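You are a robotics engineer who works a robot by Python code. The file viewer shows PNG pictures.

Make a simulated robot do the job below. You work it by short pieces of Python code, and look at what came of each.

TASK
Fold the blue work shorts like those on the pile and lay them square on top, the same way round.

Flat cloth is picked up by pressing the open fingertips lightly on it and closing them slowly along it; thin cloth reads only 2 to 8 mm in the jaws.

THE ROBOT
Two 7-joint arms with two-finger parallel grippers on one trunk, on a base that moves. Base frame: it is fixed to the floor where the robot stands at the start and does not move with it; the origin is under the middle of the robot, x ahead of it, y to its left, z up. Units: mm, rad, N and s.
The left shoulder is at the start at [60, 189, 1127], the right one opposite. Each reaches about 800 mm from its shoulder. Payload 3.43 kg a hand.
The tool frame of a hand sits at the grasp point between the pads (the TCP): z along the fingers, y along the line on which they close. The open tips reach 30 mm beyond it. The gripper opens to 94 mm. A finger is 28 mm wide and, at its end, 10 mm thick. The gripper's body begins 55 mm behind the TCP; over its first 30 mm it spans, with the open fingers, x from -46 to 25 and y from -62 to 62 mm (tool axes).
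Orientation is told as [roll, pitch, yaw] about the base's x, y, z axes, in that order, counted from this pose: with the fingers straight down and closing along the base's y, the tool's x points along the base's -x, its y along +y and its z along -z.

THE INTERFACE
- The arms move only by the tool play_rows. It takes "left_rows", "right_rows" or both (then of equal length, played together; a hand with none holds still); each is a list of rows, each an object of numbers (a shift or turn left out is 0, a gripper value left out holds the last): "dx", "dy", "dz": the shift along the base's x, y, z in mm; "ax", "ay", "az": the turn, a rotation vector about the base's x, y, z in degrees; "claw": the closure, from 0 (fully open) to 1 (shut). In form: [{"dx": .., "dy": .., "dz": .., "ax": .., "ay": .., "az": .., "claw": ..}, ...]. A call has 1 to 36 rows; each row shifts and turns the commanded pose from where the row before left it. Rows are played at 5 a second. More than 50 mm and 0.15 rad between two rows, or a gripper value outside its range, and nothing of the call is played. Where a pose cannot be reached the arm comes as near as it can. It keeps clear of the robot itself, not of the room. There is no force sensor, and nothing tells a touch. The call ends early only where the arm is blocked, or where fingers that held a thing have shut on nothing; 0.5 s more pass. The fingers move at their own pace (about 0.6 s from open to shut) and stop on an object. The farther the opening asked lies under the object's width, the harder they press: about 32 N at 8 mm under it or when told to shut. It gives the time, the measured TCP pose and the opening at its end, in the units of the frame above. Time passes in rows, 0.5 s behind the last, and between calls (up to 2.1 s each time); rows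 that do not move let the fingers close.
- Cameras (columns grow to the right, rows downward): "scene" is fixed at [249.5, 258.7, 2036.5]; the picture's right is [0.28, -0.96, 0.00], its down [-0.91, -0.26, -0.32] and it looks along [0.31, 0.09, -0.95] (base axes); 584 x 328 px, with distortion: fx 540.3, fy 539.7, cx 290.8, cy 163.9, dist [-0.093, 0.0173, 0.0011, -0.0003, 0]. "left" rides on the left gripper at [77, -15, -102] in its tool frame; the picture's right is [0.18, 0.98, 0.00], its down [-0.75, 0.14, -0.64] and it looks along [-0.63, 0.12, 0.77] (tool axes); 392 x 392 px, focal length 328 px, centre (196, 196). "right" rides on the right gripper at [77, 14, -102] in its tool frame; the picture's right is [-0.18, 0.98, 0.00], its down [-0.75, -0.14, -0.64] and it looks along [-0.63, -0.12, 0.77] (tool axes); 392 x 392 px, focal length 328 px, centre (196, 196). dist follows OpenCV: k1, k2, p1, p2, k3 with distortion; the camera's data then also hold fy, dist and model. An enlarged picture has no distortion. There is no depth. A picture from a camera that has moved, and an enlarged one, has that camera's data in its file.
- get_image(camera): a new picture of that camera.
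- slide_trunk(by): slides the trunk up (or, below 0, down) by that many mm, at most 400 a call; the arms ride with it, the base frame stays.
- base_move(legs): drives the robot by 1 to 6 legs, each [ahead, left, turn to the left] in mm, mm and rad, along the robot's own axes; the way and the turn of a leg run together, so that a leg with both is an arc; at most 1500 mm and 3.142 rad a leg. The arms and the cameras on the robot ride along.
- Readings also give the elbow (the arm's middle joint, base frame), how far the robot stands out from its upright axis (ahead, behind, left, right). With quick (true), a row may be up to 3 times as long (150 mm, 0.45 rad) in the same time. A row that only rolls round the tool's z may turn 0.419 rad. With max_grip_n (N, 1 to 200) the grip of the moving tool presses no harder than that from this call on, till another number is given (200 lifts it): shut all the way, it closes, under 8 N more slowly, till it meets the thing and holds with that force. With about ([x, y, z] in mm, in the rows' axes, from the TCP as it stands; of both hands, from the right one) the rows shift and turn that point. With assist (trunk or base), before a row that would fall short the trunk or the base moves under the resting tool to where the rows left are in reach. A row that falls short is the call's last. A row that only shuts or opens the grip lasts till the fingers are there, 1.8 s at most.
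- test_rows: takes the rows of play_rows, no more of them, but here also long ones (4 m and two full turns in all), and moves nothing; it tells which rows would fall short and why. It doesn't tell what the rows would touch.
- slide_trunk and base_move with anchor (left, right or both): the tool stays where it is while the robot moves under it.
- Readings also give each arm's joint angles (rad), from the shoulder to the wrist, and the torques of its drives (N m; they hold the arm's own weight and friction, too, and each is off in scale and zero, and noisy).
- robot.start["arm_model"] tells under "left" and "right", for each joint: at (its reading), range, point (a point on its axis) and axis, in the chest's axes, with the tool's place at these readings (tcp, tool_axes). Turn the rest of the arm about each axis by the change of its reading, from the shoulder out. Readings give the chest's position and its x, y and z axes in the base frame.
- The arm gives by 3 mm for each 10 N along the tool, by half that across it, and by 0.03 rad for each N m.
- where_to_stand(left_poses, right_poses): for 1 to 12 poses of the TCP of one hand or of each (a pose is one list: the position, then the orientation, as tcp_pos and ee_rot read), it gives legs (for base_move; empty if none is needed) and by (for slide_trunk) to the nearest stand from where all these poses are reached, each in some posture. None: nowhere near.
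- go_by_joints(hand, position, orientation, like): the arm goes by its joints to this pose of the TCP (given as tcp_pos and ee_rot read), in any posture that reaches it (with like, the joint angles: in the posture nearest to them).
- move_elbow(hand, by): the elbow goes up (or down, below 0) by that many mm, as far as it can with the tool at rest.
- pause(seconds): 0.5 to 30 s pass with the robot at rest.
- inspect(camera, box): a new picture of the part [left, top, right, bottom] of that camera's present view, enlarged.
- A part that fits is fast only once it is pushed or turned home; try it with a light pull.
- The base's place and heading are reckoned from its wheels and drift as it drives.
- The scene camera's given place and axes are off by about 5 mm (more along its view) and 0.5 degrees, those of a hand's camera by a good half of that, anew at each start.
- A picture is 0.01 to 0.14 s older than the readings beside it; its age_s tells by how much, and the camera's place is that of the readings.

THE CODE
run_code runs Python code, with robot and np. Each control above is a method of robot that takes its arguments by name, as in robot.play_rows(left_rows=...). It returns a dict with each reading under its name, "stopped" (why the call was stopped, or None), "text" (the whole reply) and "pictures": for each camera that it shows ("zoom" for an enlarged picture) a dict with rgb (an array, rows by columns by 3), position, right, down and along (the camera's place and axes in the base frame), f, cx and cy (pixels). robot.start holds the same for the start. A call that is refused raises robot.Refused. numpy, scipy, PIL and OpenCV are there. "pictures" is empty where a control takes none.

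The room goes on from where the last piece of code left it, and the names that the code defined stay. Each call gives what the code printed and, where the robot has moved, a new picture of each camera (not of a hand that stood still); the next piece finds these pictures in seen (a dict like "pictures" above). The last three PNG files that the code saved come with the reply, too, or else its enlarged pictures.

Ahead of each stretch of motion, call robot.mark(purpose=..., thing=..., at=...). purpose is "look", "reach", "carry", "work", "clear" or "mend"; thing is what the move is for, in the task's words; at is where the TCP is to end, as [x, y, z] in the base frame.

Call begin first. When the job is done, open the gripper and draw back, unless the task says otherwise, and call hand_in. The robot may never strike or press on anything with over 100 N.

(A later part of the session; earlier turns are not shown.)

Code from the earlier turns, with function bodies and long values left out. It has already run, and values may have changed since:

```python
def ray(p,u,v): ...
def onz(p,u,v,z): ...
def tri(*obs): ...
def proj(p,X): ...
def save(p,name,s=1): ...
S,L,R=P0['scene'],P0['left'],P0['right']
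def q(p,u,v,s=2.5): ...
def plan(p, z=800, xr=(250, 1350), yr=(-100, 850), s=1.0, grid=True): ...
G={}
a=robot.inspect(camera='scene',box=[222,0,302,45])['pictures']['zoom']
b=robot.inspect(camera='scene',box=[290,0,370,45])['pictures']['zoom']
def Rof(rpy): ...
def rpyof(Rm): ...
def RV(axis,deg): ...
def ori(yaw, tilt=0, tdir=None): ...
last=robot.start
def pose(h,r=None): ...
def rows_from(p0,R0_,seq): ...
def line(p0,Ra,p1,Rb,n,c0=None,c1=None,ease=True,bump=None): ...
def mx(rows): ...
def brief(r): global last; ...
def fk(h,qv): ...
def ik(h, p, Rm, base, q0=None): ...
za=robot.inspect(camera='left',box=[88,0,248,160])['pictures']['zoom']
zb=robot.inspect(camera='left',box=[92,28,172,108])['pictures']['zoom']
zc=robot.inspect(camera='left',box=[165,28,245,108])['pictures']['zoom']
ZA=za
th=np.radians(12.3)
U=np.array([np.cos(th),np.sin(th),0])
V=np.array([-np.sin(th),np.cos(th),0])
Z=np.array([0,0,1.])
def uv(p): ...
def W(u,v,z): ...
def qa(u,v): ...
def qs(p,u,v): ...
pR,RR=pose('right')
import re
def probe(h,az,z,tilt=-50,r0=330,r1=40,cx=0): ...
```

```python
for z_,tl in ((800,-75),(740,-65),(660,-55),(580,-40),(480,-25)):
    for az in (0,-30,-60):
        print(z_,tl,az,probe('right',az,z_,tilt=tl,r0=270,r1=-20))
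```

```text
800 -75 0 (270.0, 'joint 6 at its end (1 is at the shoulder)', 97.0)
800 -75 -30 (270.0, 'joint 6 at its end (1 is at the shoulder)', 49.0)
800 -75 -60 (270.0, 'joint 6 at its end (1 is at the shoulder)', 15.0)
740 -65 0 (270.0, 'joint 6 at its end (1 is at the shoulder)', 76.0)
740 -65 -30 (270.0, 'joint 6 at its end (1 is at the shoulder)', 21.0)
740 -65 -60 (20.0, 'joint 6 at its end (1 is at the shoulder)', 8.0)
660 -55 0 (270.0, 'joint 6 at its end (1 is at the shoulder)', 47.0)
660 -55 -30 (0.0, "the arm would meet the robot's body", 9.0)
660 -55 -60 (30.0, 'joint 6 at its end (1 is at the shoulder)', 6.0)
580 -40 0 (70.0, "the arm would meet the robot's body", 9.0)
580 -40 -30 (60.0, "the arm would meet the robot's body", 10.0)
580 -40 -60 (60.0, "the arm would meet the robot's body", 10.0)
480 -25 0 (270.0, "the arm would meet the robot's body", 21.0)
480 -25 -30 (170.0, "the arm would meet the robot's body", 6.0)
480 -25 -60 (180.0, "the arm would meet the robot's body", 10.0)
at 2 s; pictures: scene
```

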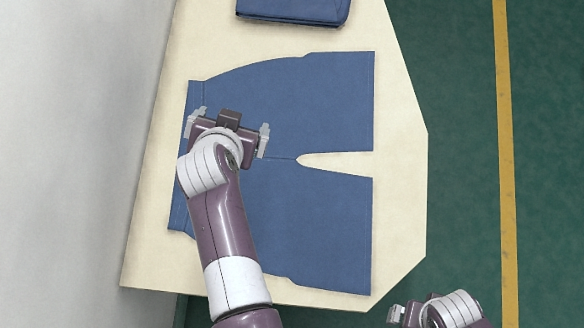

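```python
s1=robot.inspect(camera='scene',box=[190,40,320,113])['pictures']['zoom']
s2=robot.inspect(camera='scene',box=[270,240,390,308])['pictures']['zoom']
s3=robot.inspect(camera='right',box=[240,30,340,130])['pictures']['zoom']
save(s1,'za.png',2.5);save(s2,'zb.png',2.5);save(s3,'zc.png',2.5)
```

```text
at 2 s; pictures: za.png, zb.png, zc.png
```

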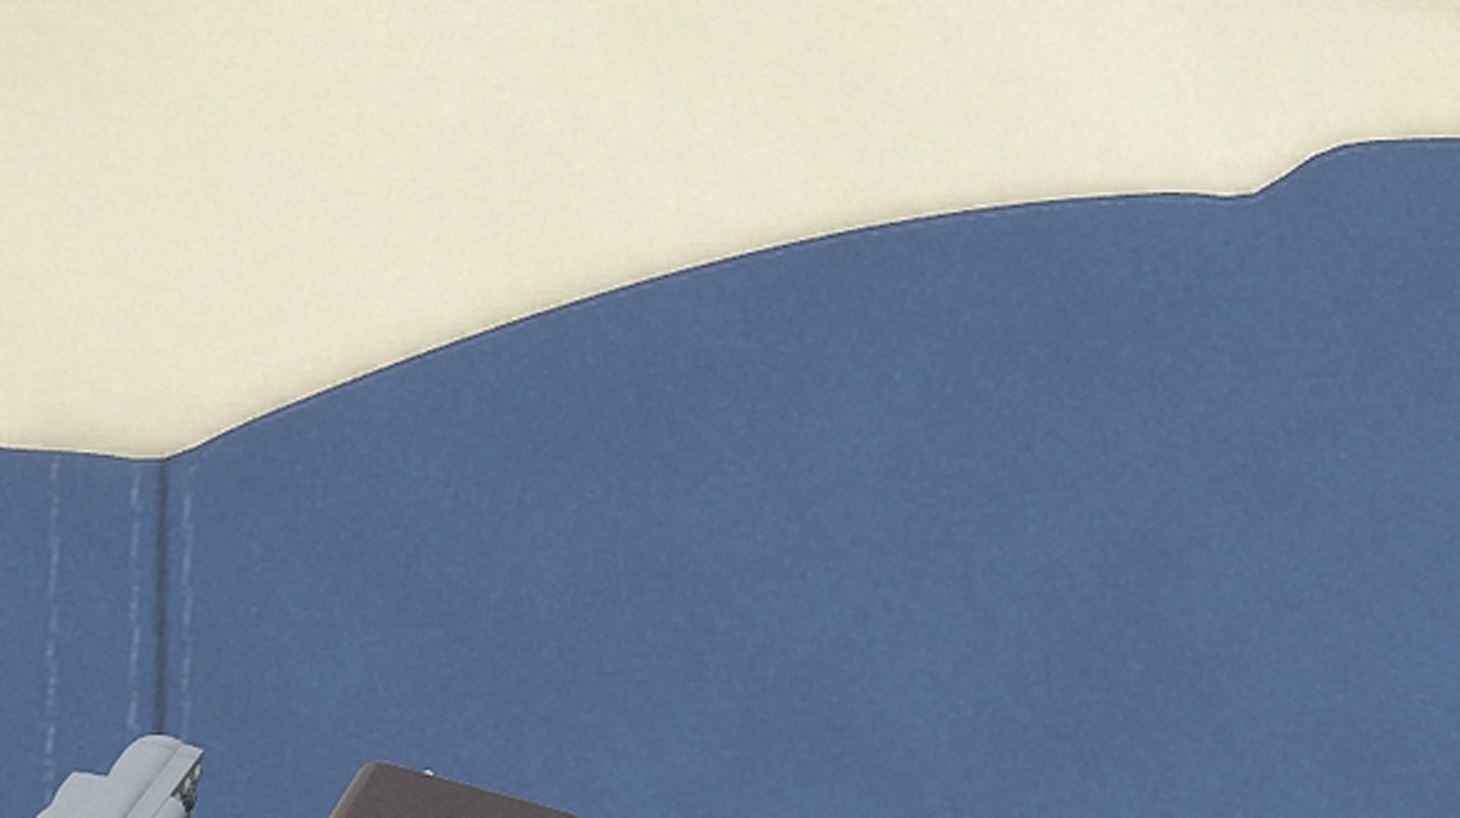

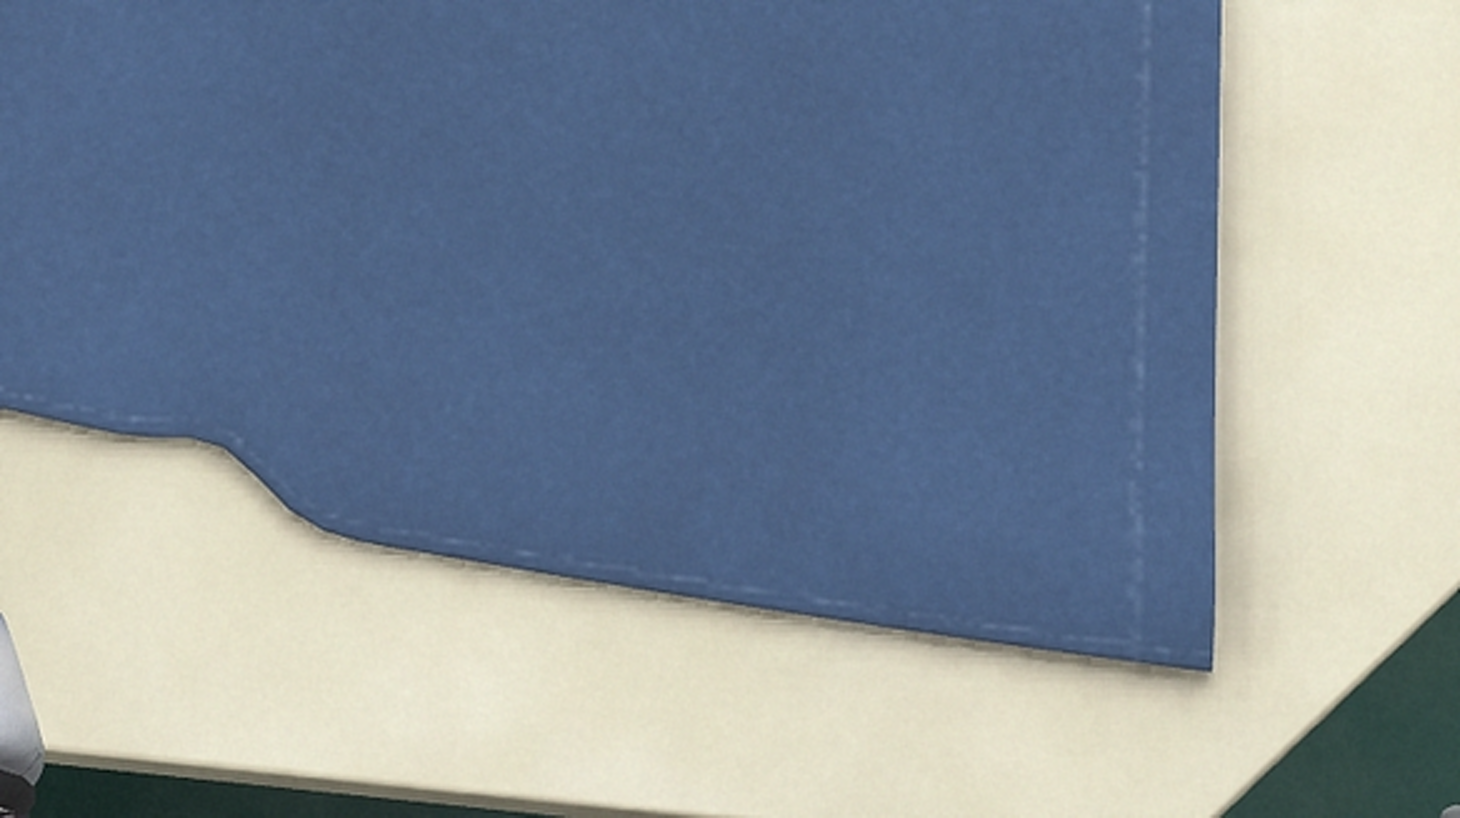

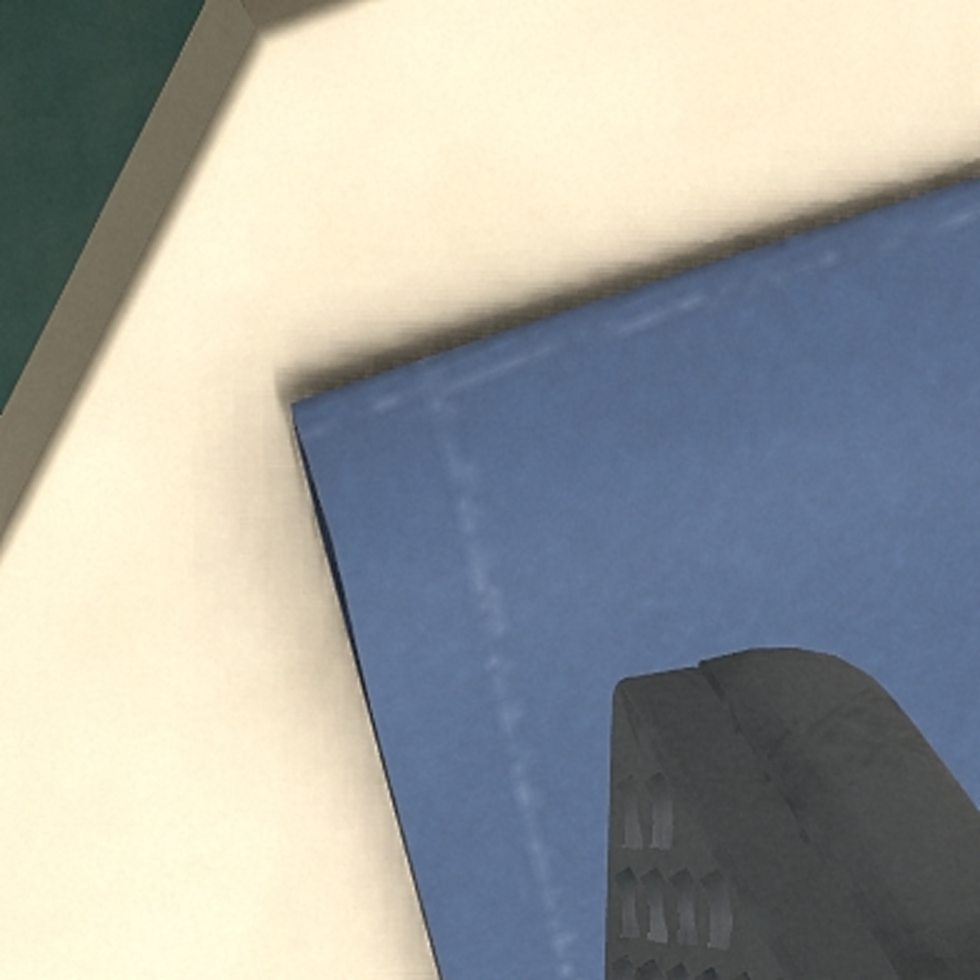

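```python
TH=12.3
def O(yaw,tu=0,tv=0):
    # yaw in the shorts' frame; fingers lean by tu toward +u and tv toward +v (deg)
    d=np.tan(np.radians(tu))*U+np.tan(np.radians(tv))*V
    t=np.degrees(np.arctan(np.linalg.norm(d)))
    if t<1e-6: return ori(yaw+TH)
    return ori(yaw+TH,t,np.degrees(np.arctan2(d[1],d[0])))
def TCP(F,Rm): return W(*F)-30*Rm[:,2]
def B(u,v,h,cz=1127): p=W(u,v,0);return (p[0],p[1],np.radians(h+TH),cz)
def rot2(p,piv,deg):
    a=np.radians(deg);M=np.array([[np.cos(a),-np.sin(a)],[np.sin(a),np.cos(a)]]);return M@(np.array(p[:2],float)-piv)+piv
TB=np.array([[403,596],[385,36],[517,-95],[821,-105],[1210,6],[1430,68]],float)
def clear(c):
    ds=[]
    for a_,b_ in zip(TB[:-1],TB[1:]):
        t=np.clip((c-a_)@(b_-a_)/((b_-a_)@(b_-a_)),0,1);ds.append(np.linalg.norm(c-a_-t*(b_-a_)))
    return min(ds)
def chk(h,F,Rm,base,q0=None):
    p=TCP(F,Rm)
    if q0 is None:
        Rb=RV([0,0,1],np.degrees(base[2]));pc=Rb.T@(p-np.array([base[0],base[1],0]));s=1 if h=='left' else -1
        a1=np.arctan2(pc[1]-s*189,pc[0]-59);yw=np.arctan2(*(Rb.T@Rm@[0,1,0])[[0,1]]*[-1,1])
        q0=[s*a1,.6,.3,1.3,0,.7,s*(yw-a1)]
    qv,e,pts=ik(h,p,Rm,base,q0)
    sh=pts[1];return qv,e,pts,np.linalg.norm(pts[5]-sh)
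piv=np.array([733.5,850.]);ANG=24
for c1,h1 in (((300,-170),35),((330,-190),38),((350,-190),42),((380,-200),42)):
    c2=rot2(c1,piv,ANG);h2=h1+ANG
    print('stand1',c1,h1,'stand2',c2,h2,'clear',min(clear(rot2(c1,piv,t)) for t in np.linspace(0,ANG,13)))
    b1,b2=B(*c1,h1),B(*c2,h2)
    for nm,h,F,Rm,bb in [('wg','left',(580,484,800),O(90,0,10),b1),('wtop','left',(658,486,890),O(78,0,18),b1),('wend','left',(860,484,815),O(90,-15,22),b2),
                        ('hg','right',(460,52,800),O(90),b1),('htop','right',(568,58,965),O(78,0,10),b1),('hend','right',(977,52,815),O(90,-25,0),b2)]:
        qv,e,pts,d=chk(h,F,Rm,bb);print('  ',nm,qv,round(e,1),int(d))
```

```text
stand1 (300, -170) 35 stand2 [ 752.35 -258.14] 59 clear 138.83147886278428
   wg [ 0.29  1.23  0.18  0.84 -0.16  0.76  0.78] 0.0 552
   wtop [ 0.15  1.26  0.01  0.71 -0.28  0.96  0.74] 0.0 575
   wend [ 0.02  1.63 -0.21  0.6  -0.49  0.96  0.77] 7.1 588
   hg [-0.95  0.55  0.66  1.69 -0.    0.25 -0.01] 0.0 356
   htop [-0.62  0.13  0.48  1.9   0.13  0.47 -0.24] 0.0 335
   hend [-0.19  0.56  0.78  1.42  0.69  0.67 -0.96] 0.0 393
stand1 (330, -190) 38 stand2 [ 787.89 -264.21] 62 clear 146.15176958568776
   wg [ 0.29  1.27  0.15  0.8  -0.14  0.79  0.71] 0.0 559
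   wtop [ 0.15  1.29 -0.02  0.7  -0.26  0.96  0.68] 0.0 577
   wend [ 0.02  1.64 -0.21  0.57 -0.48  0.96  0.71] 4.5 590
   hg [-1.    0.58  0.63  1.65  0.    0.29  0.09] 0.0 368
   htop [-0.68  0.14  0.48  1.89  0.09  0.46 -0.09] 0.0 336
   hend [-0.23  0.48  0.89  1.41  0.76  0.63 -0.94] 0.0 378
stand1 (350, -190) 42 stand2 [ 806.16 -256.07] 66 clear 139.48764979244731
   wg [ 0.24  1.27  0.15  0.8  -0.14  0.79  0.69] 0.0 559
   wtop [ 0.1   1.26  0.03  0.67 -0.26  0.95  0.66] 0.0 576
   wend [-0.04  1.64 -0.21  0.57 -0.47  0.96  0.69] 2.5 590
   hg [-1.01  0.56  0.65  1.67  0.    0.27  0.18] 0.0 361
   htop [-0.69  0.09  0.49  1.96  0.06  0.43  0.01] 0.0 320
   hend [-0.2   0.35  1.03  1.42  0.82  0.6  -0.96] 0.0 353
stand1 (380, -200) 42 stand2 [ 837.64 -253.  ] 66 clear 138.53028208568497
   wg [ 0.29  1.22  0.18  0.85 -0.13  0.74  0.64] 0.0 551
   wtop [ 0.15  1.16  0.1   0.78 -0.26  0.87  0.63] 0.0 564
   wend [ 0.01  1.41  0.07  0.63 -0.51  0.85  0.71] 0.0 577
   hg [-1.09  0.6   0.62  1.62  0.    0.31  0.25] 0.0 376
   htop [-0.79  0.11  0.48  1.93  0.02  0.44  0.14] 0.0 326
   hend [-0.29  0.29  1.13  1.39  0.87  0.58 -0.91] 0.0 345
at 2 s; pictures: none, as the robot has not moved
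```

```python
def curbase():
    x,y,h=last['robot x, y, heading'];return (x,y,h,last['chest position'][2])
def xfer(p,Rm,b_from,b_to):
    M=RV([0,0,1],np.degrees(b_to[2]-b_from[2]))
    return M@(np.array(p)-np.array([b_from[0],b_from[1],b_from[3]]))+np.array([b_to[0],b_to[1],b_to[3]]),M@Rm
def testseq(keys,n=4):
    # keys: list of (base,(F,R) left,(F,R) right)
    cb=curbase();out={}
    for i,h in enumerate(('left','right')):
        p,Rm=pose(h);p0,Ra=p,Rm;seq=[]
        for k in keys:
            p1,R1=xfer(TCP(*k[1+i]),k[1+i][1],k[0],cb)
            seq+=line(p,Rm,p1,R1,n,ease=False);p,Rm=p1,R1
        out[h+'_rows']=rows_from(p0,Ra,seq)
    return robot.test_rows(**out)['text']
piv=np.array([733.5,850.]);ANG=26
for c1,h1 in (((325,-190),38),((300,-180),36)):
    c2=rot2(c1,piv,ANG);h2=h1+ANG
    print('stand1',c1,h1,'stand2',c2,h2,'clear',min(clear(rot2(c1,piv,t)) for t in np.linspace(0,ANG,13)))
    b1,b2=B(*c1,h1),B(*c2,h2)
    keys=[(b1,((580,482,860),O(90,0,14)),((460,52,860),O(90,0,3))),
          (b1,((580,482,797),O(90,0,12)),((460,52,797),O(90))),
          (b1,((610,482,797),O(90,0,12)),((490,52,797),O(90))),
          (b1,((651,486,885),O(80,0,21)),((554,60,955),O(80,0,10))),
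          (b2,((860,484,815),O(90,-15,24)),((977,52,815),O(90,-25,0))),
          (b2,((915,484,880),O(90,0,28)),((1035,52,880),O(90,-20,0)))]
    print(testseq(keys))
    for k in keys:
        a_=chk('left',*k[1],k[0]);b_=chk('right',*k[2],k[0]);print(a_[0],round(a_[1],1),int(a_[3]),b_[0],round(b_[1],1))
```

```text
stand1 (325, -190) 38 stand2 [ 822.25 -263.82] 64 clear 147.88532325169575
every row is in reach
[ 0.26  1.06  0.21  0.93 -0.21  0.76  0.79] 0.0 540 [-0.99  0.39  0.59  1.78 -0.01  0.33  0.1 ] 0.0
[ 0.27  1.25  0.17  0.82 -0.18  0.74  0.76] 0.0 554 [-0.99  0.58  0.64  1.64  0.    0.28  0.08] 0.0
[ 0.23  1.38  0.08  0.69 -0.17  0.85  0.78] 0.0 572 [-0.9   0.58  0.64  1.65 -0.    0.28 -0.  ] 0.0
[ 0.14  1.2   0.09  0.74 -0.33  0.86  0.78] 0.0 568 [-0.71  0.15  0.49  1.89  0.08  0.43 -0.1 ] 0.0
[ 0.03  1.44  0.05  0.59 -0.53  0.84  0.74] 0.0 580 [-0.29  0.39  1.    1.39  0.82  0.6  -0.91] 0.0
[ 0.02  1.14  0.19  0.8  -0.36  0.6   0.69] 0.0 556 [-0.18  0.34  0.69  1.64  0.58  0.64 -0.77] 0.0
stand1 (300, -180) 36 stand2 [ 795.4  -265.79] 62 clear 148.9488582422722
every row is in reach
[ 0.26  1.07  0.2   0.92 -0.22  0.77  0.83] 0.0 542 [-0.94  0.38  0.6   1.8   0.    0.31 -0.  ] 0.0
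[ 0.27  1.25  0.17  0.81 -0.19  0.75  0.81] 0.0 556 [-0.94  0.57  0.65  1.66 -0.    0.27 -0.  ] 0.0
[ 0.22  1.4   0.06  0.67 -0.18  0.87  0.82] 0.0 575 [-0.86  0.57  0.64  1.66 -0.    0.27 -0.09] 0.0
[ 0.13  1.24  0.07  0.7  -0.33  0.9   0.81] 0.0 572 [-0.65  0.16  0.49  1.88  0.11  0.44 -0.21] 0.0
[ 0.03  1.53 -0.03  0.52 -0.51  0.91  0.74] 0.0 587 [-0.25  0.47  0.9   1.4   0.77  0.63 -0.92] 0.0
[ 0.01  1.19  0.15  0.76 -0.36  0.64  0.72] 0.0 563 [-0.15  0.41  0.63  1.61  0.53  0.68 -0.79] 0.0
at 2 s; pictures: scene
```

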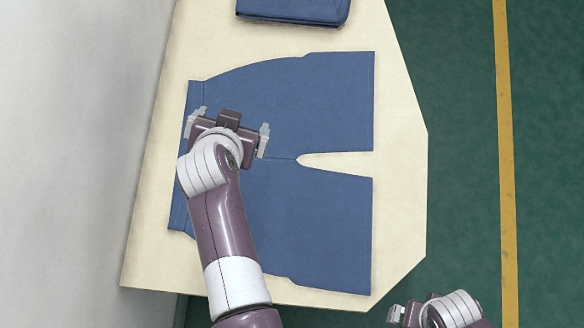

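```python
def leg_to(b):
    x,y,h,_=curbase();dth=b[2]-h
    d=RV([0,0,1],-np.degrees(h+dth/2))@np.array([b[0]-x,b[1]-y,0])
    k=np.sinc(dth/2/np.pi)
    return [float(d[0]/k),float(d[1]/k),float(dth)]
b1=B(330,-188,38,last['chest position'][2]);cb=curbase()
RLh,RRh=O(90,0,14),O(90,0,0)
pl,Rl=xfer(TCP((578,478,865),RLh),RLh,b1,cb);pr,Rr=xfer(TCP((458,52,865),RRh),RRh,b1,cb)
p0l,R0l=pose('left');p0r,R0r=pose('right')
n=11
lr=rows_from(p0l,R0l,line(p0l,R0l,pl,Rl,n,0,0.33));rr=rows_from(p0r,R0r,line(p0r,R0r,pr,Rr,n,0,0.33))
print(mx(lr),mx(rr),pl,pr,leg_to(b1),b1)
t=robot.test_rows(left_rows=lr,right_rows=rr)['text'];print(t)
if 'short' not in t:
    robot.mark(purpose='reach',thing='blue work shorts, near waist corner and near hem corner',at=TCP((578,478,865),RLh).tolist())
    r=robot.play_rows(left_rows=lr,right_rows=rr);brief(r)
    if r['stopped'] is None:
        r=robot.base_move(legs=[leg_to(b1)]);brief(r);print(r['text'][:400])
```

```text
(np.float64(41.24257815550238), np.float64(0.11229107758907346)) (np.float64(23.178241500719917), np.float64(0.10319414188079791)) [601.95 367.01 894.11] [250.1  110.21 895.  ] [287.4871750043032, -264.0568283760624, 0.8759006137531478] (np.float64(362.47475218333255), np.float64(-113.3845405230873), np.float64(0.8779006137531478), 1126.4)
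every row is in reach
stopped None
clock 5.5
left_tcp_pos [601.0, 366.6, 895.6]
left_ee_rot [-0.003, -0.241, 0.913]
left_gripper_width 62.9
right_tcp_pos [249.2, 109.5, 895.0]
right_ee_rot [0.004, 0.003, 0.91]
right_gripper_width 64.5
left_joint angles [0.265, 1.019, 0.155, 1.077, -0.222, 0.705, 0.801]
right_joint angles [-1.007, 0.461, 0.454, 1.841, 0.007, 0.387, 0.089]
left_joint torques [0.62, -17.53, -11.28, -4.56, -0.18, -0.11, -0.07]
right_joint torques [-0.39, -10.92, -6.72, -1.52, -0.05, -0.07, -0.03]
left_elbow [345.2, 266.1, 1239.2]
right_elbow [176.0, -4.8, 1338.9]
robot x, y, heading [1.7, -0.6, 0.002]
chest position [1.8, 1.4, 1126.4]
stands out [650.0, 230.0, 410.0, 280.0]
stopped None
clock 8.6
left_tcp_pos [460.3, 585.4, 895.1]
left_ee_rot [-0.003, -0.241, 1.779]
left_gripper_width 62.9
right_tcp_pos [429.0, 150.7, 895.3]
right_ee_rot [0.003, 0.004, 1.778]
right_gripper_width 64.5
left_joint angles [0.265, 1.019, 0.155, 1.075, -0.222, 0.707, 0.801]
right_joint angles [-1.005, 0.461, 0.452, 1.841, 0.007, 0.389, 0.087]
left_joint torques [1.08, -18.46, -10.68, -4.14, -0.15, -0.28, -0.02]
right_joint torques [-0.93, -10.86, -6.91, -1.8, -0.11, 0.02, 0.0]
left_elbow [371.2, 323.9, 1238.9]
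right_elbow [469.0, 20.1, 1339.2]
robot x, y, heading [350.0, -110.8, 0.863]
chest position [351.4, -108.2, 1126.5]
stands out [650.0, 240.0, 410.0, 280.0]
clock: 8.6
left_tcp_pos: [460.3, 585.4, 895.1]
left_ee_rot: [-0.003, -0.241, 1.779]
left_gripper_width: 62.9
left_joint angles: [0.265, 1.019, 0.155, 1.075, -0.222, 0.707, 0.801]
left_joint torques: [1.08, -18.46, -10.68, -4.14, -0.15, -0.28, -0.02]
left_elbow: [371.2, 323.9, 1238.9]
right_tcp_pos: [429.0, 150.7, 895.3]
right_ee_rot: [0.003, 0.004, 1.778]
right_gripper_width: 64.5
right_joint angl
at 9 s; pictures: scene, right, left
```

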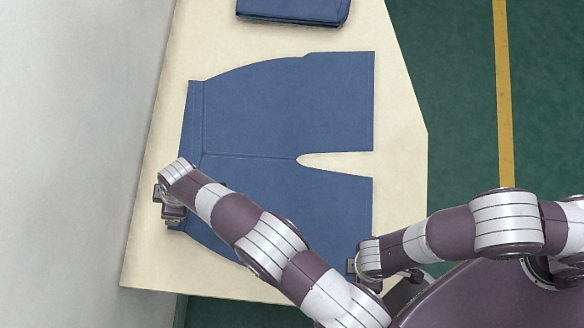

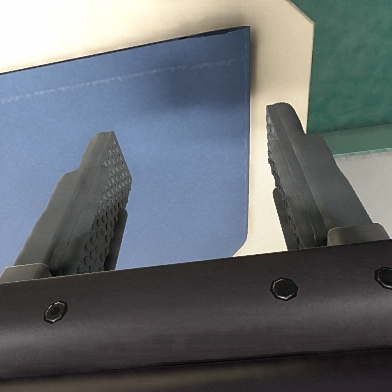

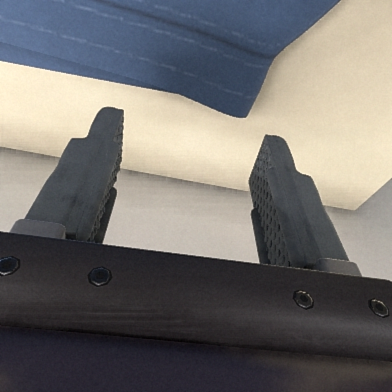

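```python
L2,R2,S2=seen['left'],seen['right'],seen['scene']
zl=robot.inspect(camera='left',box=[120,0,340,220])['pictures']['zoom']
zs=robot.inspect(camera='scene',box=[110,140,290,260])['pictures']['zoom']
save(zl,'za.png',2.5);save(zs,'zb.png',2.5);save(R2,'zc.png',2.5)
for p in (L2,R2): print({k:v for k,v in p.items() if k!='rgb'})
print(proj(L2,[G['wn'],G['bn'],G['wf']]),proj(R2,[G['hno'],G['nn2']]))
```

```text
{'position': array([495.9, 491.3, 975.1]), 'right': array([-0.92, -0.38, -0.04]), 'down': array([-0.26,  0.54,  0.8 ]), 'along': array([-0.28,  0.75, -0.59]), 'f': 327.7, 'cx': 196.0, 'cy': 196.0, 'age_s': 0.101}
{'position': array([431.8,  72.3, 997.4]), 'right': array([-1.  , -0.02,  0.  ]), 'down': array([-0.01,  0.77,  0.64]), 'along': array([-0.02,  0.64, -0.77]), 'f': 327.7, 'cx': 196.0, 'cy': 196.0, 'age_s': 0.085}
[[ 246.17  108.66]
 [ 274.87   50.14]
 [-483.77  -15.17]] [[243.29  34.67]
 [245.02 241.24]]
at 9 s; pictures: za.png, zb.png, zc.png
```

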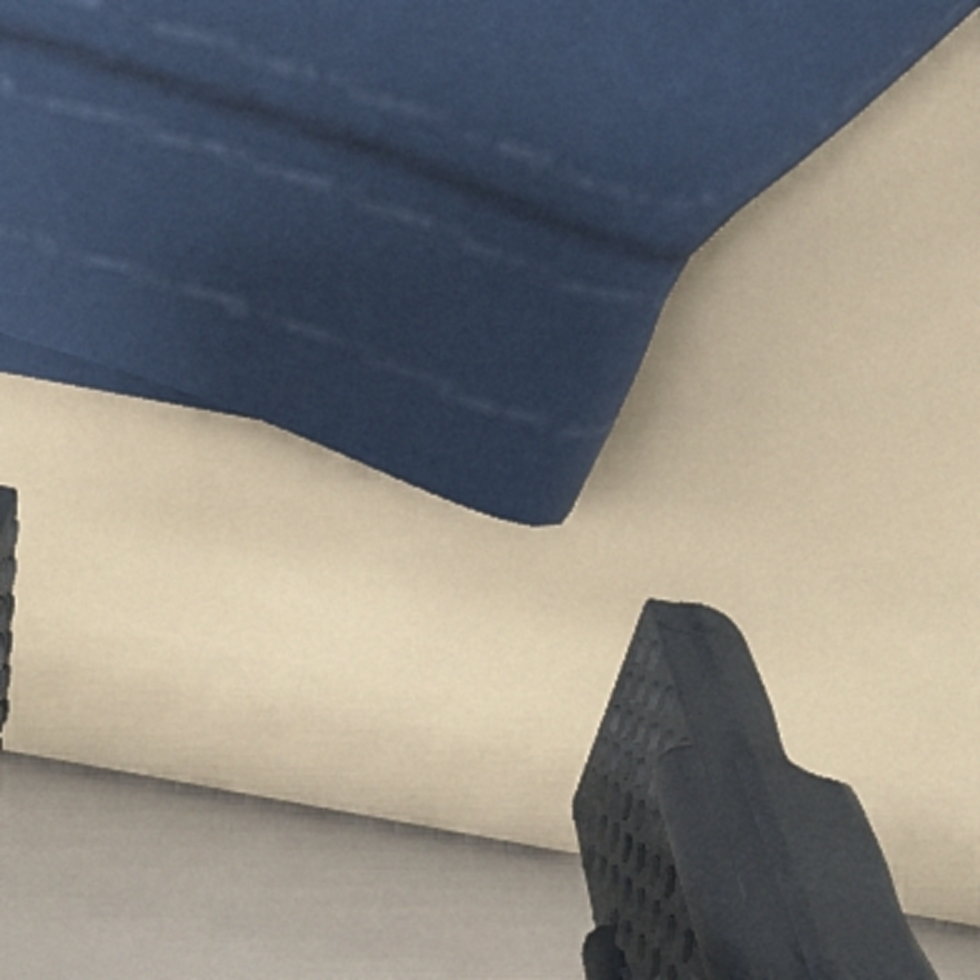

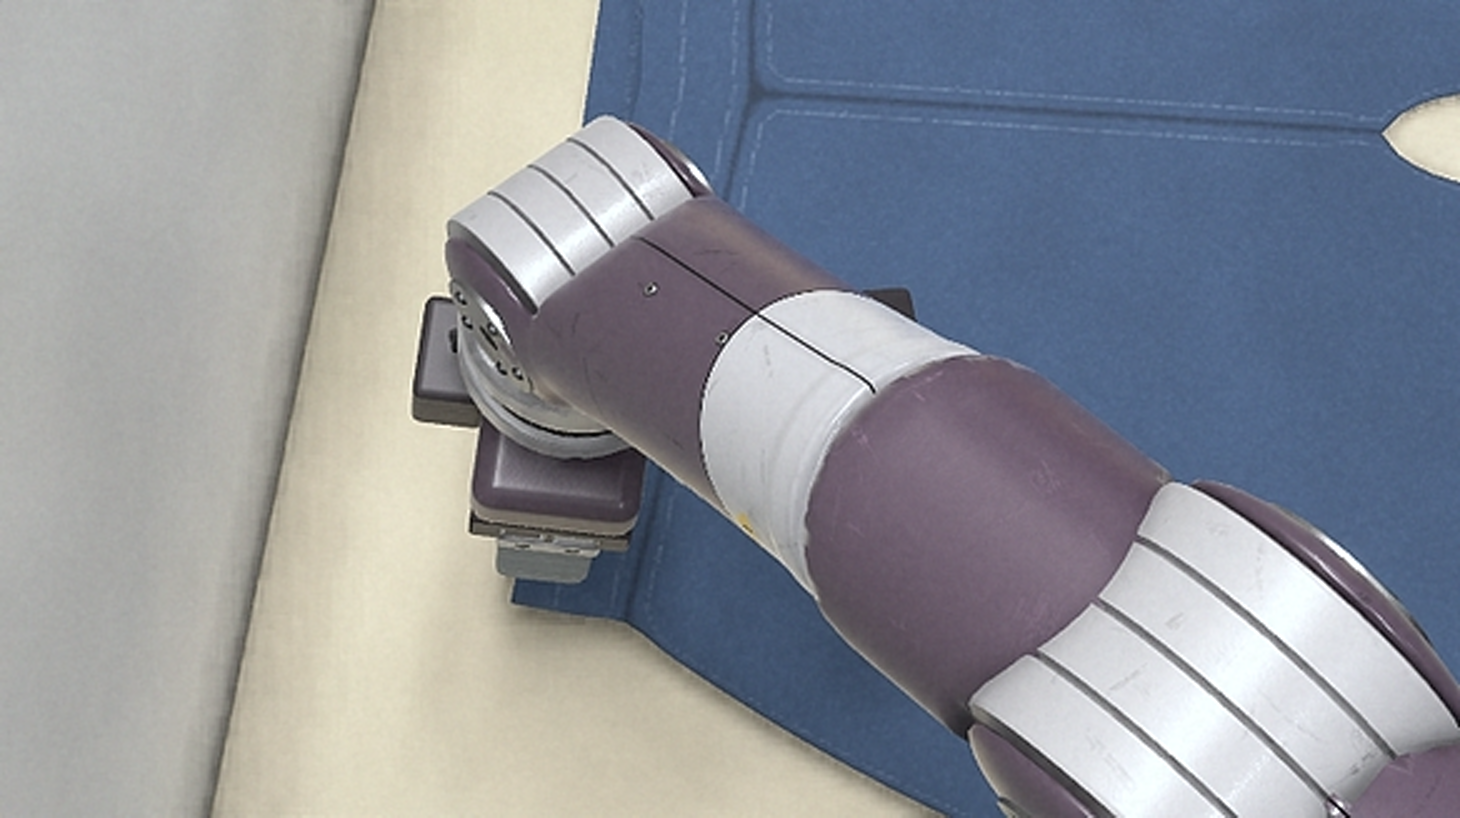

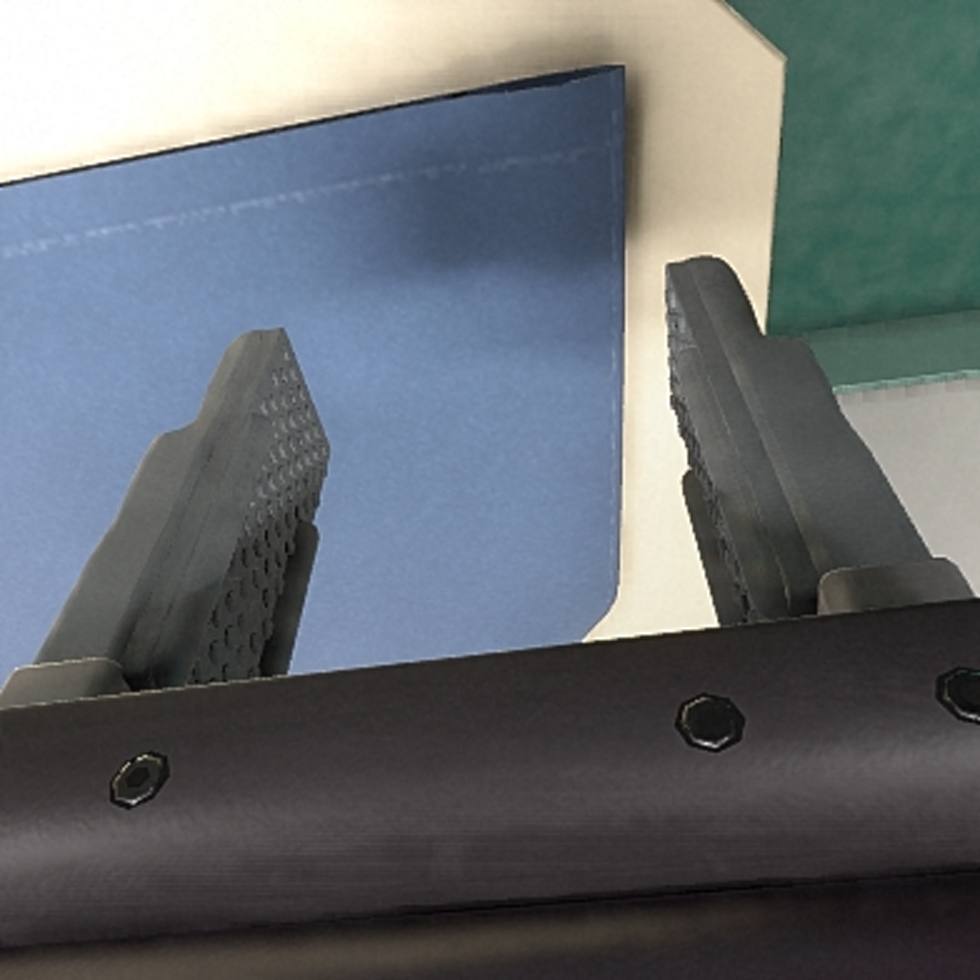

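```python
def zq(p,u,v,s=2.5): return (p,(u+.5)/s-.5,(v+.5)/s-.5)
for z_ in (798,803,808):
    print(z_,'waist',uv(onz(*zq(zl,562,523),z_)),uv(onz(*zq(zl,690,257),z_)),'hem',uv(onz(*zq(R2,624,66),z_)),uv(onz(*zq(R2,618,596),z_)))
for n_,o in [('wn',(q(L,727,356),zq(zl,562,523))),('bn',(q(L,655,349),zq(zl,690,257))),('wn+S',(q(S,419,572),zq(zl,562,523))),('hno',(q(R,675,180),zq(R2,624,66))),('hno+S',(q(S,926,740),zq(R2,624,66))),
             ('t1',(q(R,665,85),zq(R2,785,60))),('t1+S',(q(S,918,779),zq(R2,785,60))),('t0',(q(S,299,714),(L2,356,210)))]:
    X,e=tri(*o);print(n_,uv(X),np.round(e,1))
for h,p in (('left',L2),('right',R2)):
    P_,Rm=pose(h);w=last[h+'_gripper_width']/2
    print(h,uv(P_+30*Rm[:,2]),proj(p,[P_+Rm@[sx*10,sy*w,30] for sx in (1,-1) for sy in (1,-1)]))
```

```text
798 waist [538.01 515.18 798.  ] [534.67 470.13 798.  ] hem [415.66  27.15 798.  ] [432.88 197.7  798.  ]
803 waist [539.45 511.2  803.  ] [536.21 467.42 803.  ] hem [416.21  25.93 803.  ] [432.99 192.2  803.  ]
808 waist [540.9  507.23 808.  ] [537.75 464.72 808.  ] hem [416.75  24.71 808.  ] [433.1  186.71 808.  ]
wn [541.23 499.12 812.83] [3.7 3.7]
bn [537.36 461.63 808.56] [2.6 2.6]
wn+S [540.9  503.45 811.17] [1.4 1.4]
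hno [417.44  22.02 816.35] [0.7 0.7]
hno+S [417.99  27.93 799.62] [2.5 2.5]
t1 [383.05  29.   807.47] [1.2 1.2]
t1+S [383.38  33.74 800.55] [2.6 2.6]
t0 [404.4  599.9  796.07] [1.4 1.4]
left [574.58 481.06 865.97] [[270.03 136.63]
 [130.66 113.12]
 [256.79 171.85]
 [128.19 151.99]]
right [451.17  55.73 865.3 ] [[266.09 112.14]
 [123.22 136.51]
 [268.14 151.01]
 [136.33 171.68]]
at 9 s; pictures: none, as the robot has not moved
```

```python
def move2(lk=None,rk=None,n=5,test=False,**kw):
    args={}
    for h,k in (('left',lk),('right',rk)):
        if k is None: continue
        p0,Ra=pose(h)
        args[h+'_rows']=rows_from(p0,Ra,line(p0,Ra,TCP(k[0],k[1]),k[1],n,*(k[2:] if len(k)>2 else ())))
    if test: return robot.test_rows(**args)['text']
    r=robot.play_rows(**args,**kw);brief(r);return r
def tips():
    for h in ('left','right'):
        P_,Rm=pose(h);print(h,'tips',uv(P_+30*Rm[:,2]),'w',last[h+'_gripper_width'])
robot.mark(purpose='reach',thing='blue work shorts, near waist corner and near hem corner',at=TCP((584,486,801),O(90,0,11)).tolist())
r=move2(((584,486,817),O(90,0,11)),((463,48,815),O(90)),n=5);tips()
```

```text
stopped None
clock 9.9
left_tcp_pos [467.7, 593.2, 846.3]
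left_ee_rot [-0.002, -0.19, 1.785]
left_gripper_width 62.9
right_tcp_pos [442.0, 144.9, 845.4]
right_ee_rot [-0.004, -0.003, 1.789]
right_gripper_width 64.5
left_joint angles [0.269, 1.213, 0.11, 0.906, -0.166, 0.764, 0.761]
right_joint angles [-0.977, 0.562, 0.522, 1.808, -0.017, 0.244, 0.072]
left_joint torques [0.71, -19.38, -10.55, -4.47, -0.11, -0.13, -0.02]
right_joint torques [-0.28, -11.59, -6.45, -1.03, -0.1, -0.08, -0.02]
left_elbow [376.9, 339.0, 1188.1]
right_elbow [469.0, 45.1, 1304.9]
robot x, y, heading [350.1, -110.8, 0.863]
chest position [351.1, -108.0, 1126.5]
stands out [660.0, 240.0, 410.0, 280.0]
left tips [583.4  485.61 816.84] w 62.9
right tips [462.84  47.5  815.4 ] w 64.5
at 10 s; pictures: scene, right, left
```

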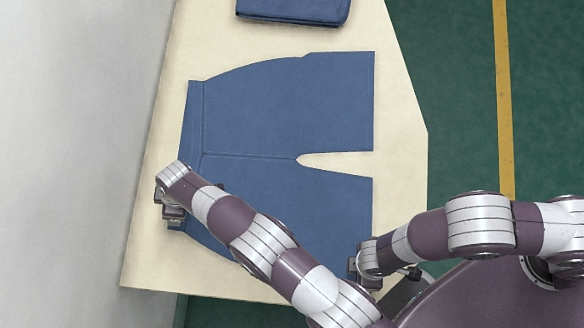

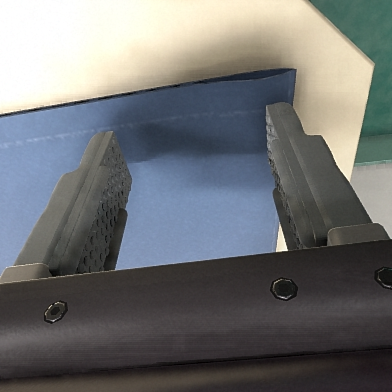

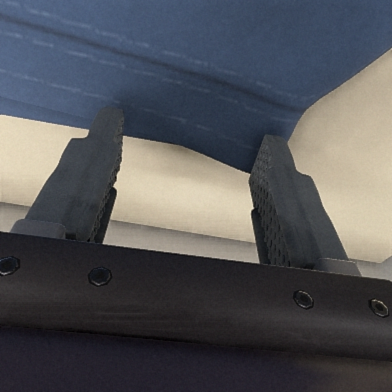

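```python
L3,R3=seen['left'],seen['right']
save(L3,'za.png',2.5);save(R3,'zb.png',2.5)
zl3=robot.inspect(camera='left',box=[120,0,340,220])['pictures']['zoom']
save(zl3,'zc.png',2.5)
```

```text
at 10 s; pictures: za.png, zb.png, zc.png
```

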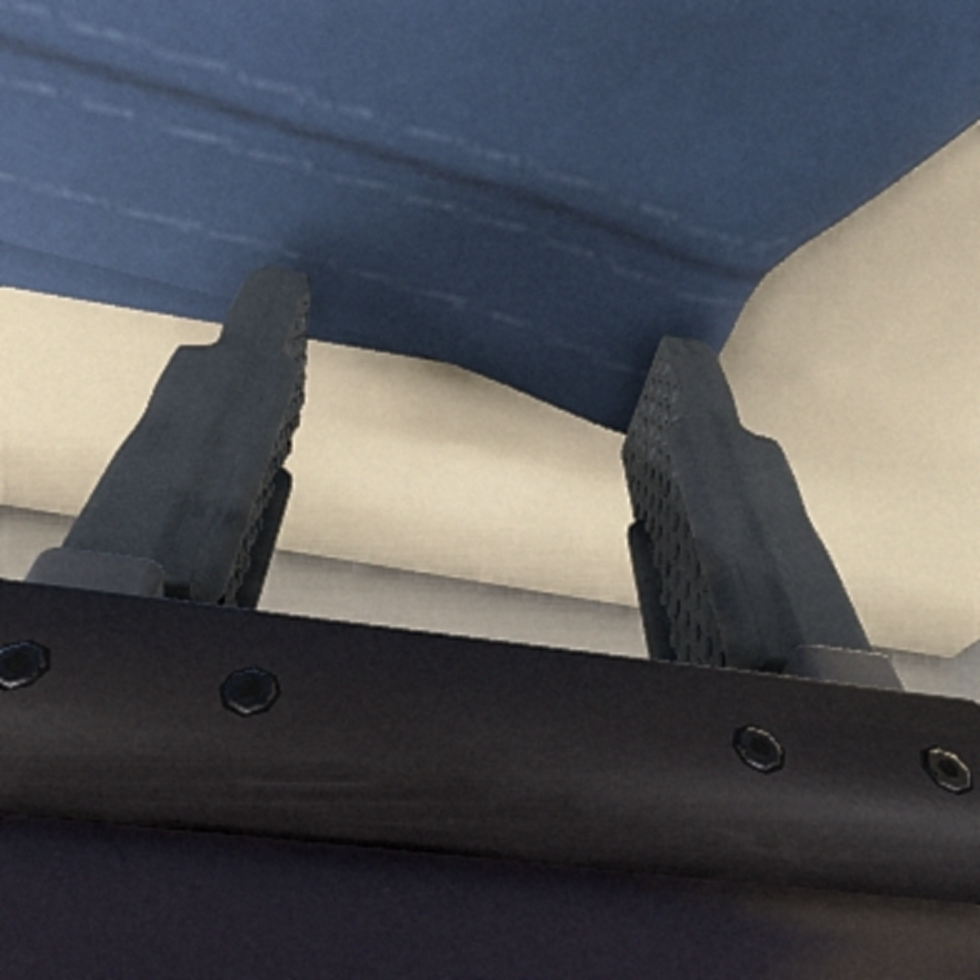

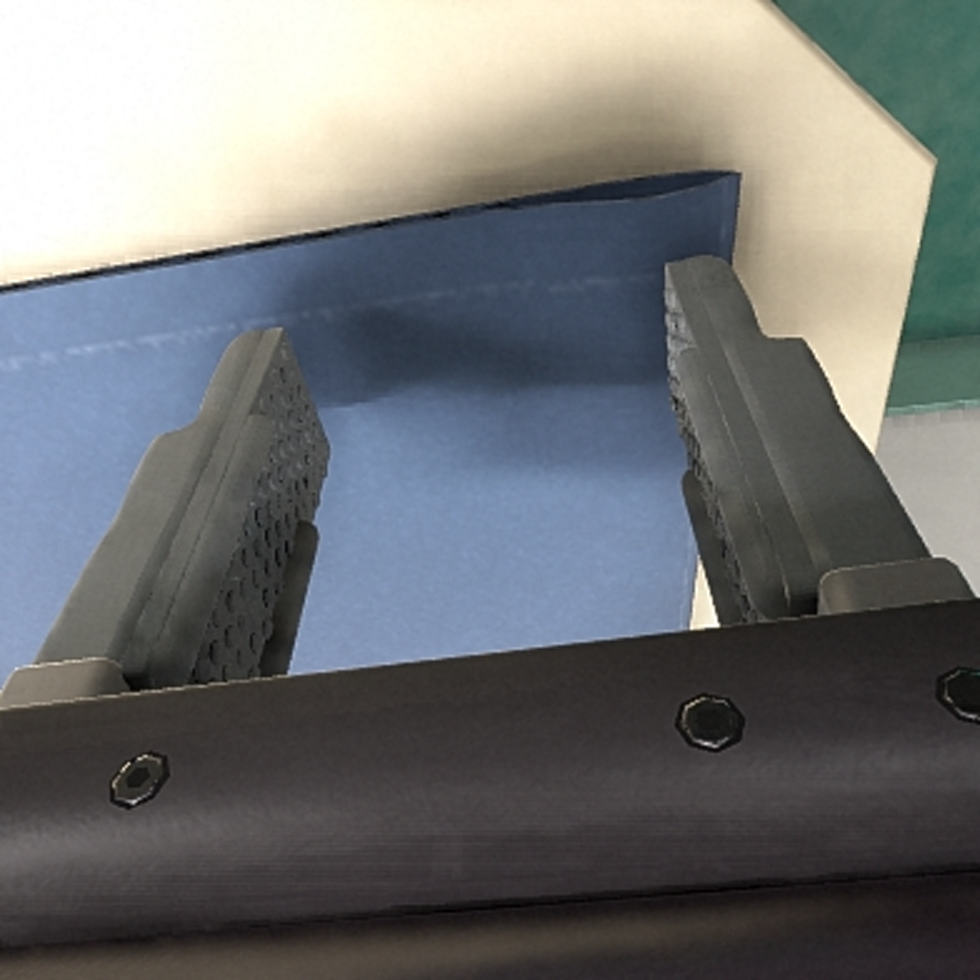

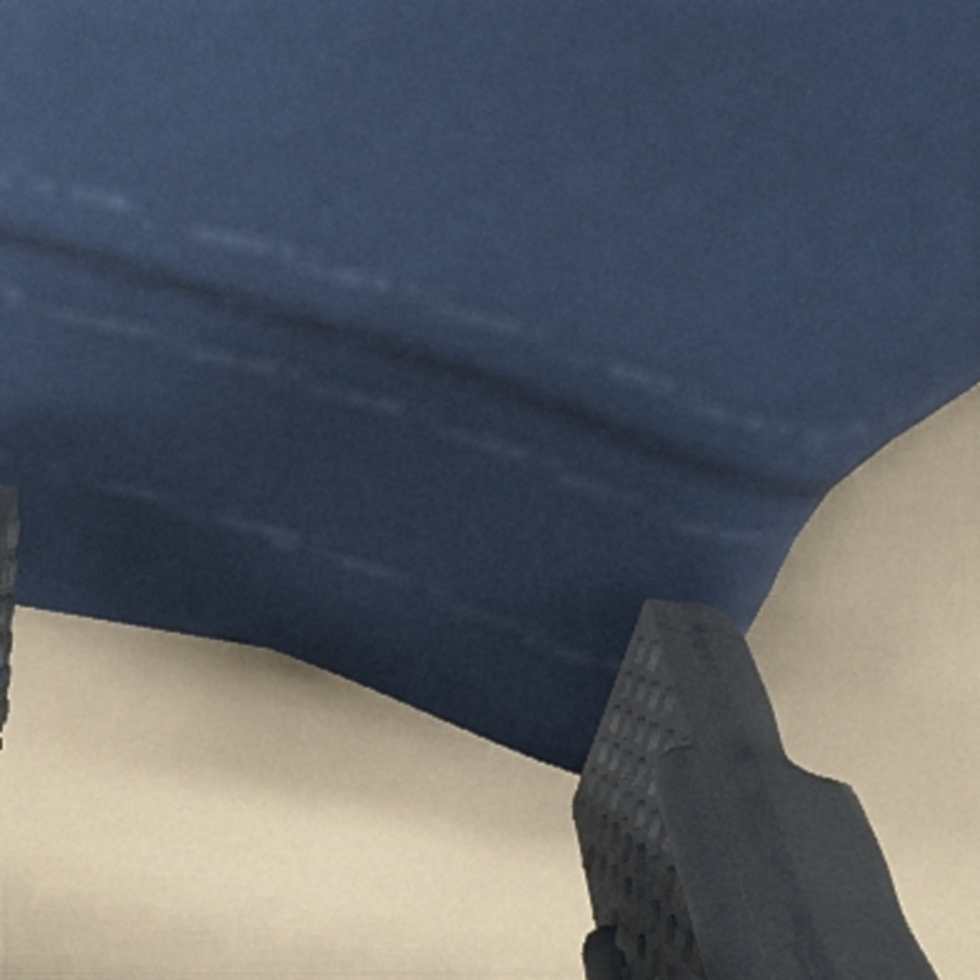

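```python
for n_,o in [('bn',(zq(zl,690,257),zq(zl3,828,490))),('kink',(zq(zl,262,420),zq(zl3,272,649))),('t0',((L2,356,210),zq(L3,953,657))),('hno',(zq(R2,624,66),zq(R3,741,172))),('t1',(zq(R2,785,60),zq(R3,936,160)))]:
    X,e=tri(*o);print(n_,uv(X),np.round(e,1))
```

```text
bn [534.83 469.58 798.72] [0.2 0.2]
kink [586.85 519.05 781.56] [1.8 1.8]
t0 [397.29 610.96 788.68] [0.2 0.2]
hno [416.15  25.06 805.42] [0.4 0.4]
t1 [380.06  32.6  797.01] [0.5 0.5]
at 10 s; pictures: none, as the robot has not moved
```

```python
def force(h,tau,tau0,qv):
    # least-squares vertical/horizontal force at the TCP from a change in torques (chest axes)
    J=np.array([(fk(h,np.array(qv)+1e-4*np.eye(7)[i])[0]-fk(h,qv)[0])/1e-4/1000 for i in range(7)])
    d=np.array(tau)-np.array(tau0)
    return -np.linalg.lstsq(J,d,rcond=None)[0], -(J[:,2]@d)/(J[:,2]@J[:,2])
ref=last
r=move2(((585,484,800),O(90,0,11)),((463,48,799),O(90)),n=4);tips()
for h in ('left','right'): print(h,force(h,last[h+'_joint torques'],ref[h+'_joint torques'],last[h+'_joint angles']))
```

```text
stopped None
clock 11.3
left_tcp_pos [470.5, 592.2, 830.5]
left_ee_rot [-0.002, -0.192, 1.785]
left_gripper_width 62.9
right_tcp_pos [442.1, 145.7, 829.5]
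right_ee_rot [0.0, 0.003, 1.782]
right_gripper_width 62.4
left_joint angles [0.264, 1.253, 0.112, 0.878, -0.173, 0.75, 0.771]
right_joint angles [-0.974, 0.611, 0.531, 1.777, 0.0, 0.225, 0.058]
left_joint torques [0.39, -17.63, -10.26, -4.2, 0.03, 0.02, -0.04]
right_joint torques [-0.3, -10.82, -6.09, -0.93, -0.02, 0.01, -0.09]
left_elbow [378.9, 340.9, 1175.1]
right_elbow [467.1, 53.9, 1292.0]
robot x, y, heading [350.1, -110.8, 0.863]
chest position [350.9, -108.4, 1126.5]
stands out [660.0, 240.0, 400.0, 280.0]
left tips [585.92 484.1  801.05] w 62.9
right tips [462.99  48.08 799.5 ] w 62.4
left (array([-1.64,  0.04,  3.17]), np.float64(2.0626809117685987))
right (array([-0.04, -0.21,  2.18]), np.float64(1.9147244662894587))
at 11 s; pictures: scene, right, left
```

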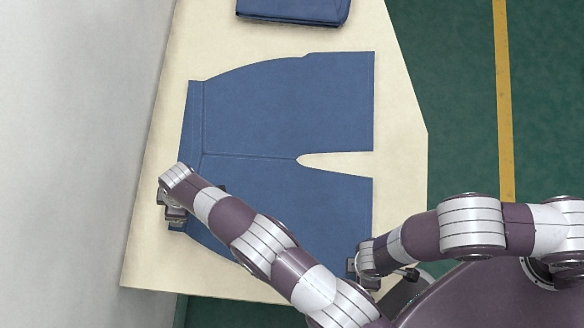

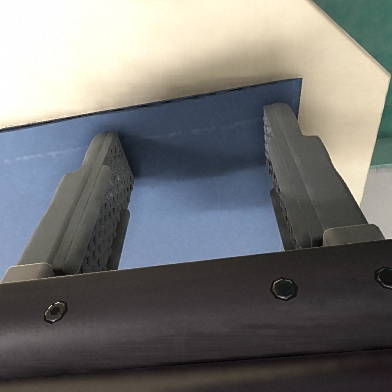

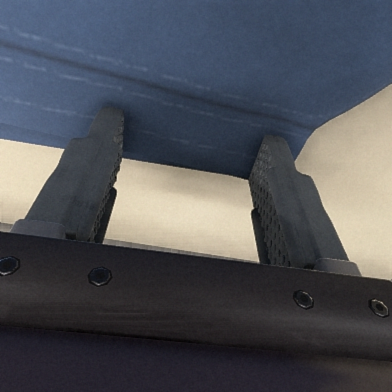

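```python
r=robot.play_rows(left_rows=[dict(dz=-2.5)],right_rows=[dict(dz=-2.5)]);brief(r);tips()
for h in ('left','right'): print(h,force(h,last[h+'_joint torques'],ref[h+'_joint torques'],last[h+'_joint angles']))
```

```text
stopped None
clock 12.0
left_tcp_pos [470.2, 592.2, 830.0]
left_ee_rot [-0.002, -0.194, 1.786]
left_gripper_width 62.9
right_tcp_pos [442.0, 145.7, 829.0]
right_ee_rot [-0.002, 0.003, 1.782]
right_gripper_width 62.5
left_joint angles [0.265, 1.258, 0.11, 0.874, -0.171, 0.749, 0.77]
right_joint angles [-0.974, 0.614, 0.531, 1.773, -0.005, 0.227, 0.065]
left_joint torques [0.34, -15.56, -9.15, -3.02, 0.02, 0.2, -0.03]
right_joint torques [0.17, -8.73, -5.38, -1.05, -0.05, -0.14, -0.12]
left_elbow [379.0, 341.0, 1174.0]
right_elbow [466.9, 54.0, 1291.0]
robot x, y, heading [350.1, -110.8, 0.863]
chest position [351.0, -109.2, 1126.7]
stands out [660.0, 240.0, 400.0, 280.0]
left tips [585.62 484.22 800.56] w 62.9
right tips [462.95  48.11 799.  ] w 62.5
left (array([-1.25,  0.22,  6.24]), np.float64(5.433847321859104))
right (array([-2.17, -0.93,  9.19]), np.float64(6.558517797048203))
at 12 s; pictures: scene
```

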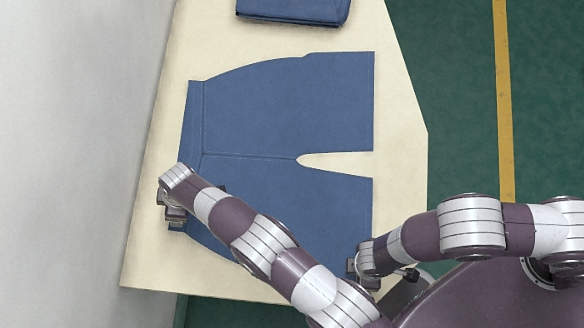

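```python
robot.mark(purpose='work',thing='blue work shorts, pinch the near side seam',at=(pose('left')[0]+29*U).tolist())
rows=[]
cl=np.linspace(0.335,1,9)[1:]
for i,c in enumerate(cl):
    d=U*(3.9 if i<7 else 1.7)
    rows.append(dict(dx=float(d[0]),dy=float(d[1]),claw=float(c)))
rows.append(dict(claw=1.0))
r=robot.play_rows(left_rows=rows,right_rows=rows);brief(r);tips()
for h in ('left','right'): print(h,force(h,last[h+'_joint torques'],ref[h+'_joint torques'],last[h+'_joint angles']))
```

```text
stopped None
clock 14.1
left_tcp_pos [498.2, 597.2, 830.5]
left_ee_rot [0.004, -0.194, 1.786]
left_gripper_width 8.0
right_tcp_pos [469.1, 152.4, 829.4]
right_ee_rot [0.005, 0.005, 1.78]
right_gripper_width 6.5
left_joint angles [0.22, 1.375, 0.035, 0.726, -0.169, 0.864, 0.798]
right_joint angles [-0.888, 0.614, 0.531, 1.77, 0.019, 0.232, -0.044]
left_joint torques [-0.28, -16.21, -9.38, -3.74, 0.13, -0.37, 0.07]
right_joint torques [0.46, -9.25, -4.84, -0.33, -0.11, 0.12, -0.1]
left_elbow [392.9, 339.1, 1148.9]
right_elbow [488.0, 59.1, 1290.9]
robot x, y, heading [350.1, -110.8, 0.863]
chest position [350.5, -109.3, 1126.5]
stands out [680.0, 240.0, 380.0, 280.0]
left tips [613.86 483.14 801.06] w 8.0
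right tips [490.65  48.82 799.4 ] w 6.5
left (array([-3.56,  0.7 ,  6.34]), np.float64(4.159225029071009))
right (array([-1.46,  1.55,  6.3 ]), np.float64(6.680614625985716))
at 14 s; pictures: scene, right, left
```

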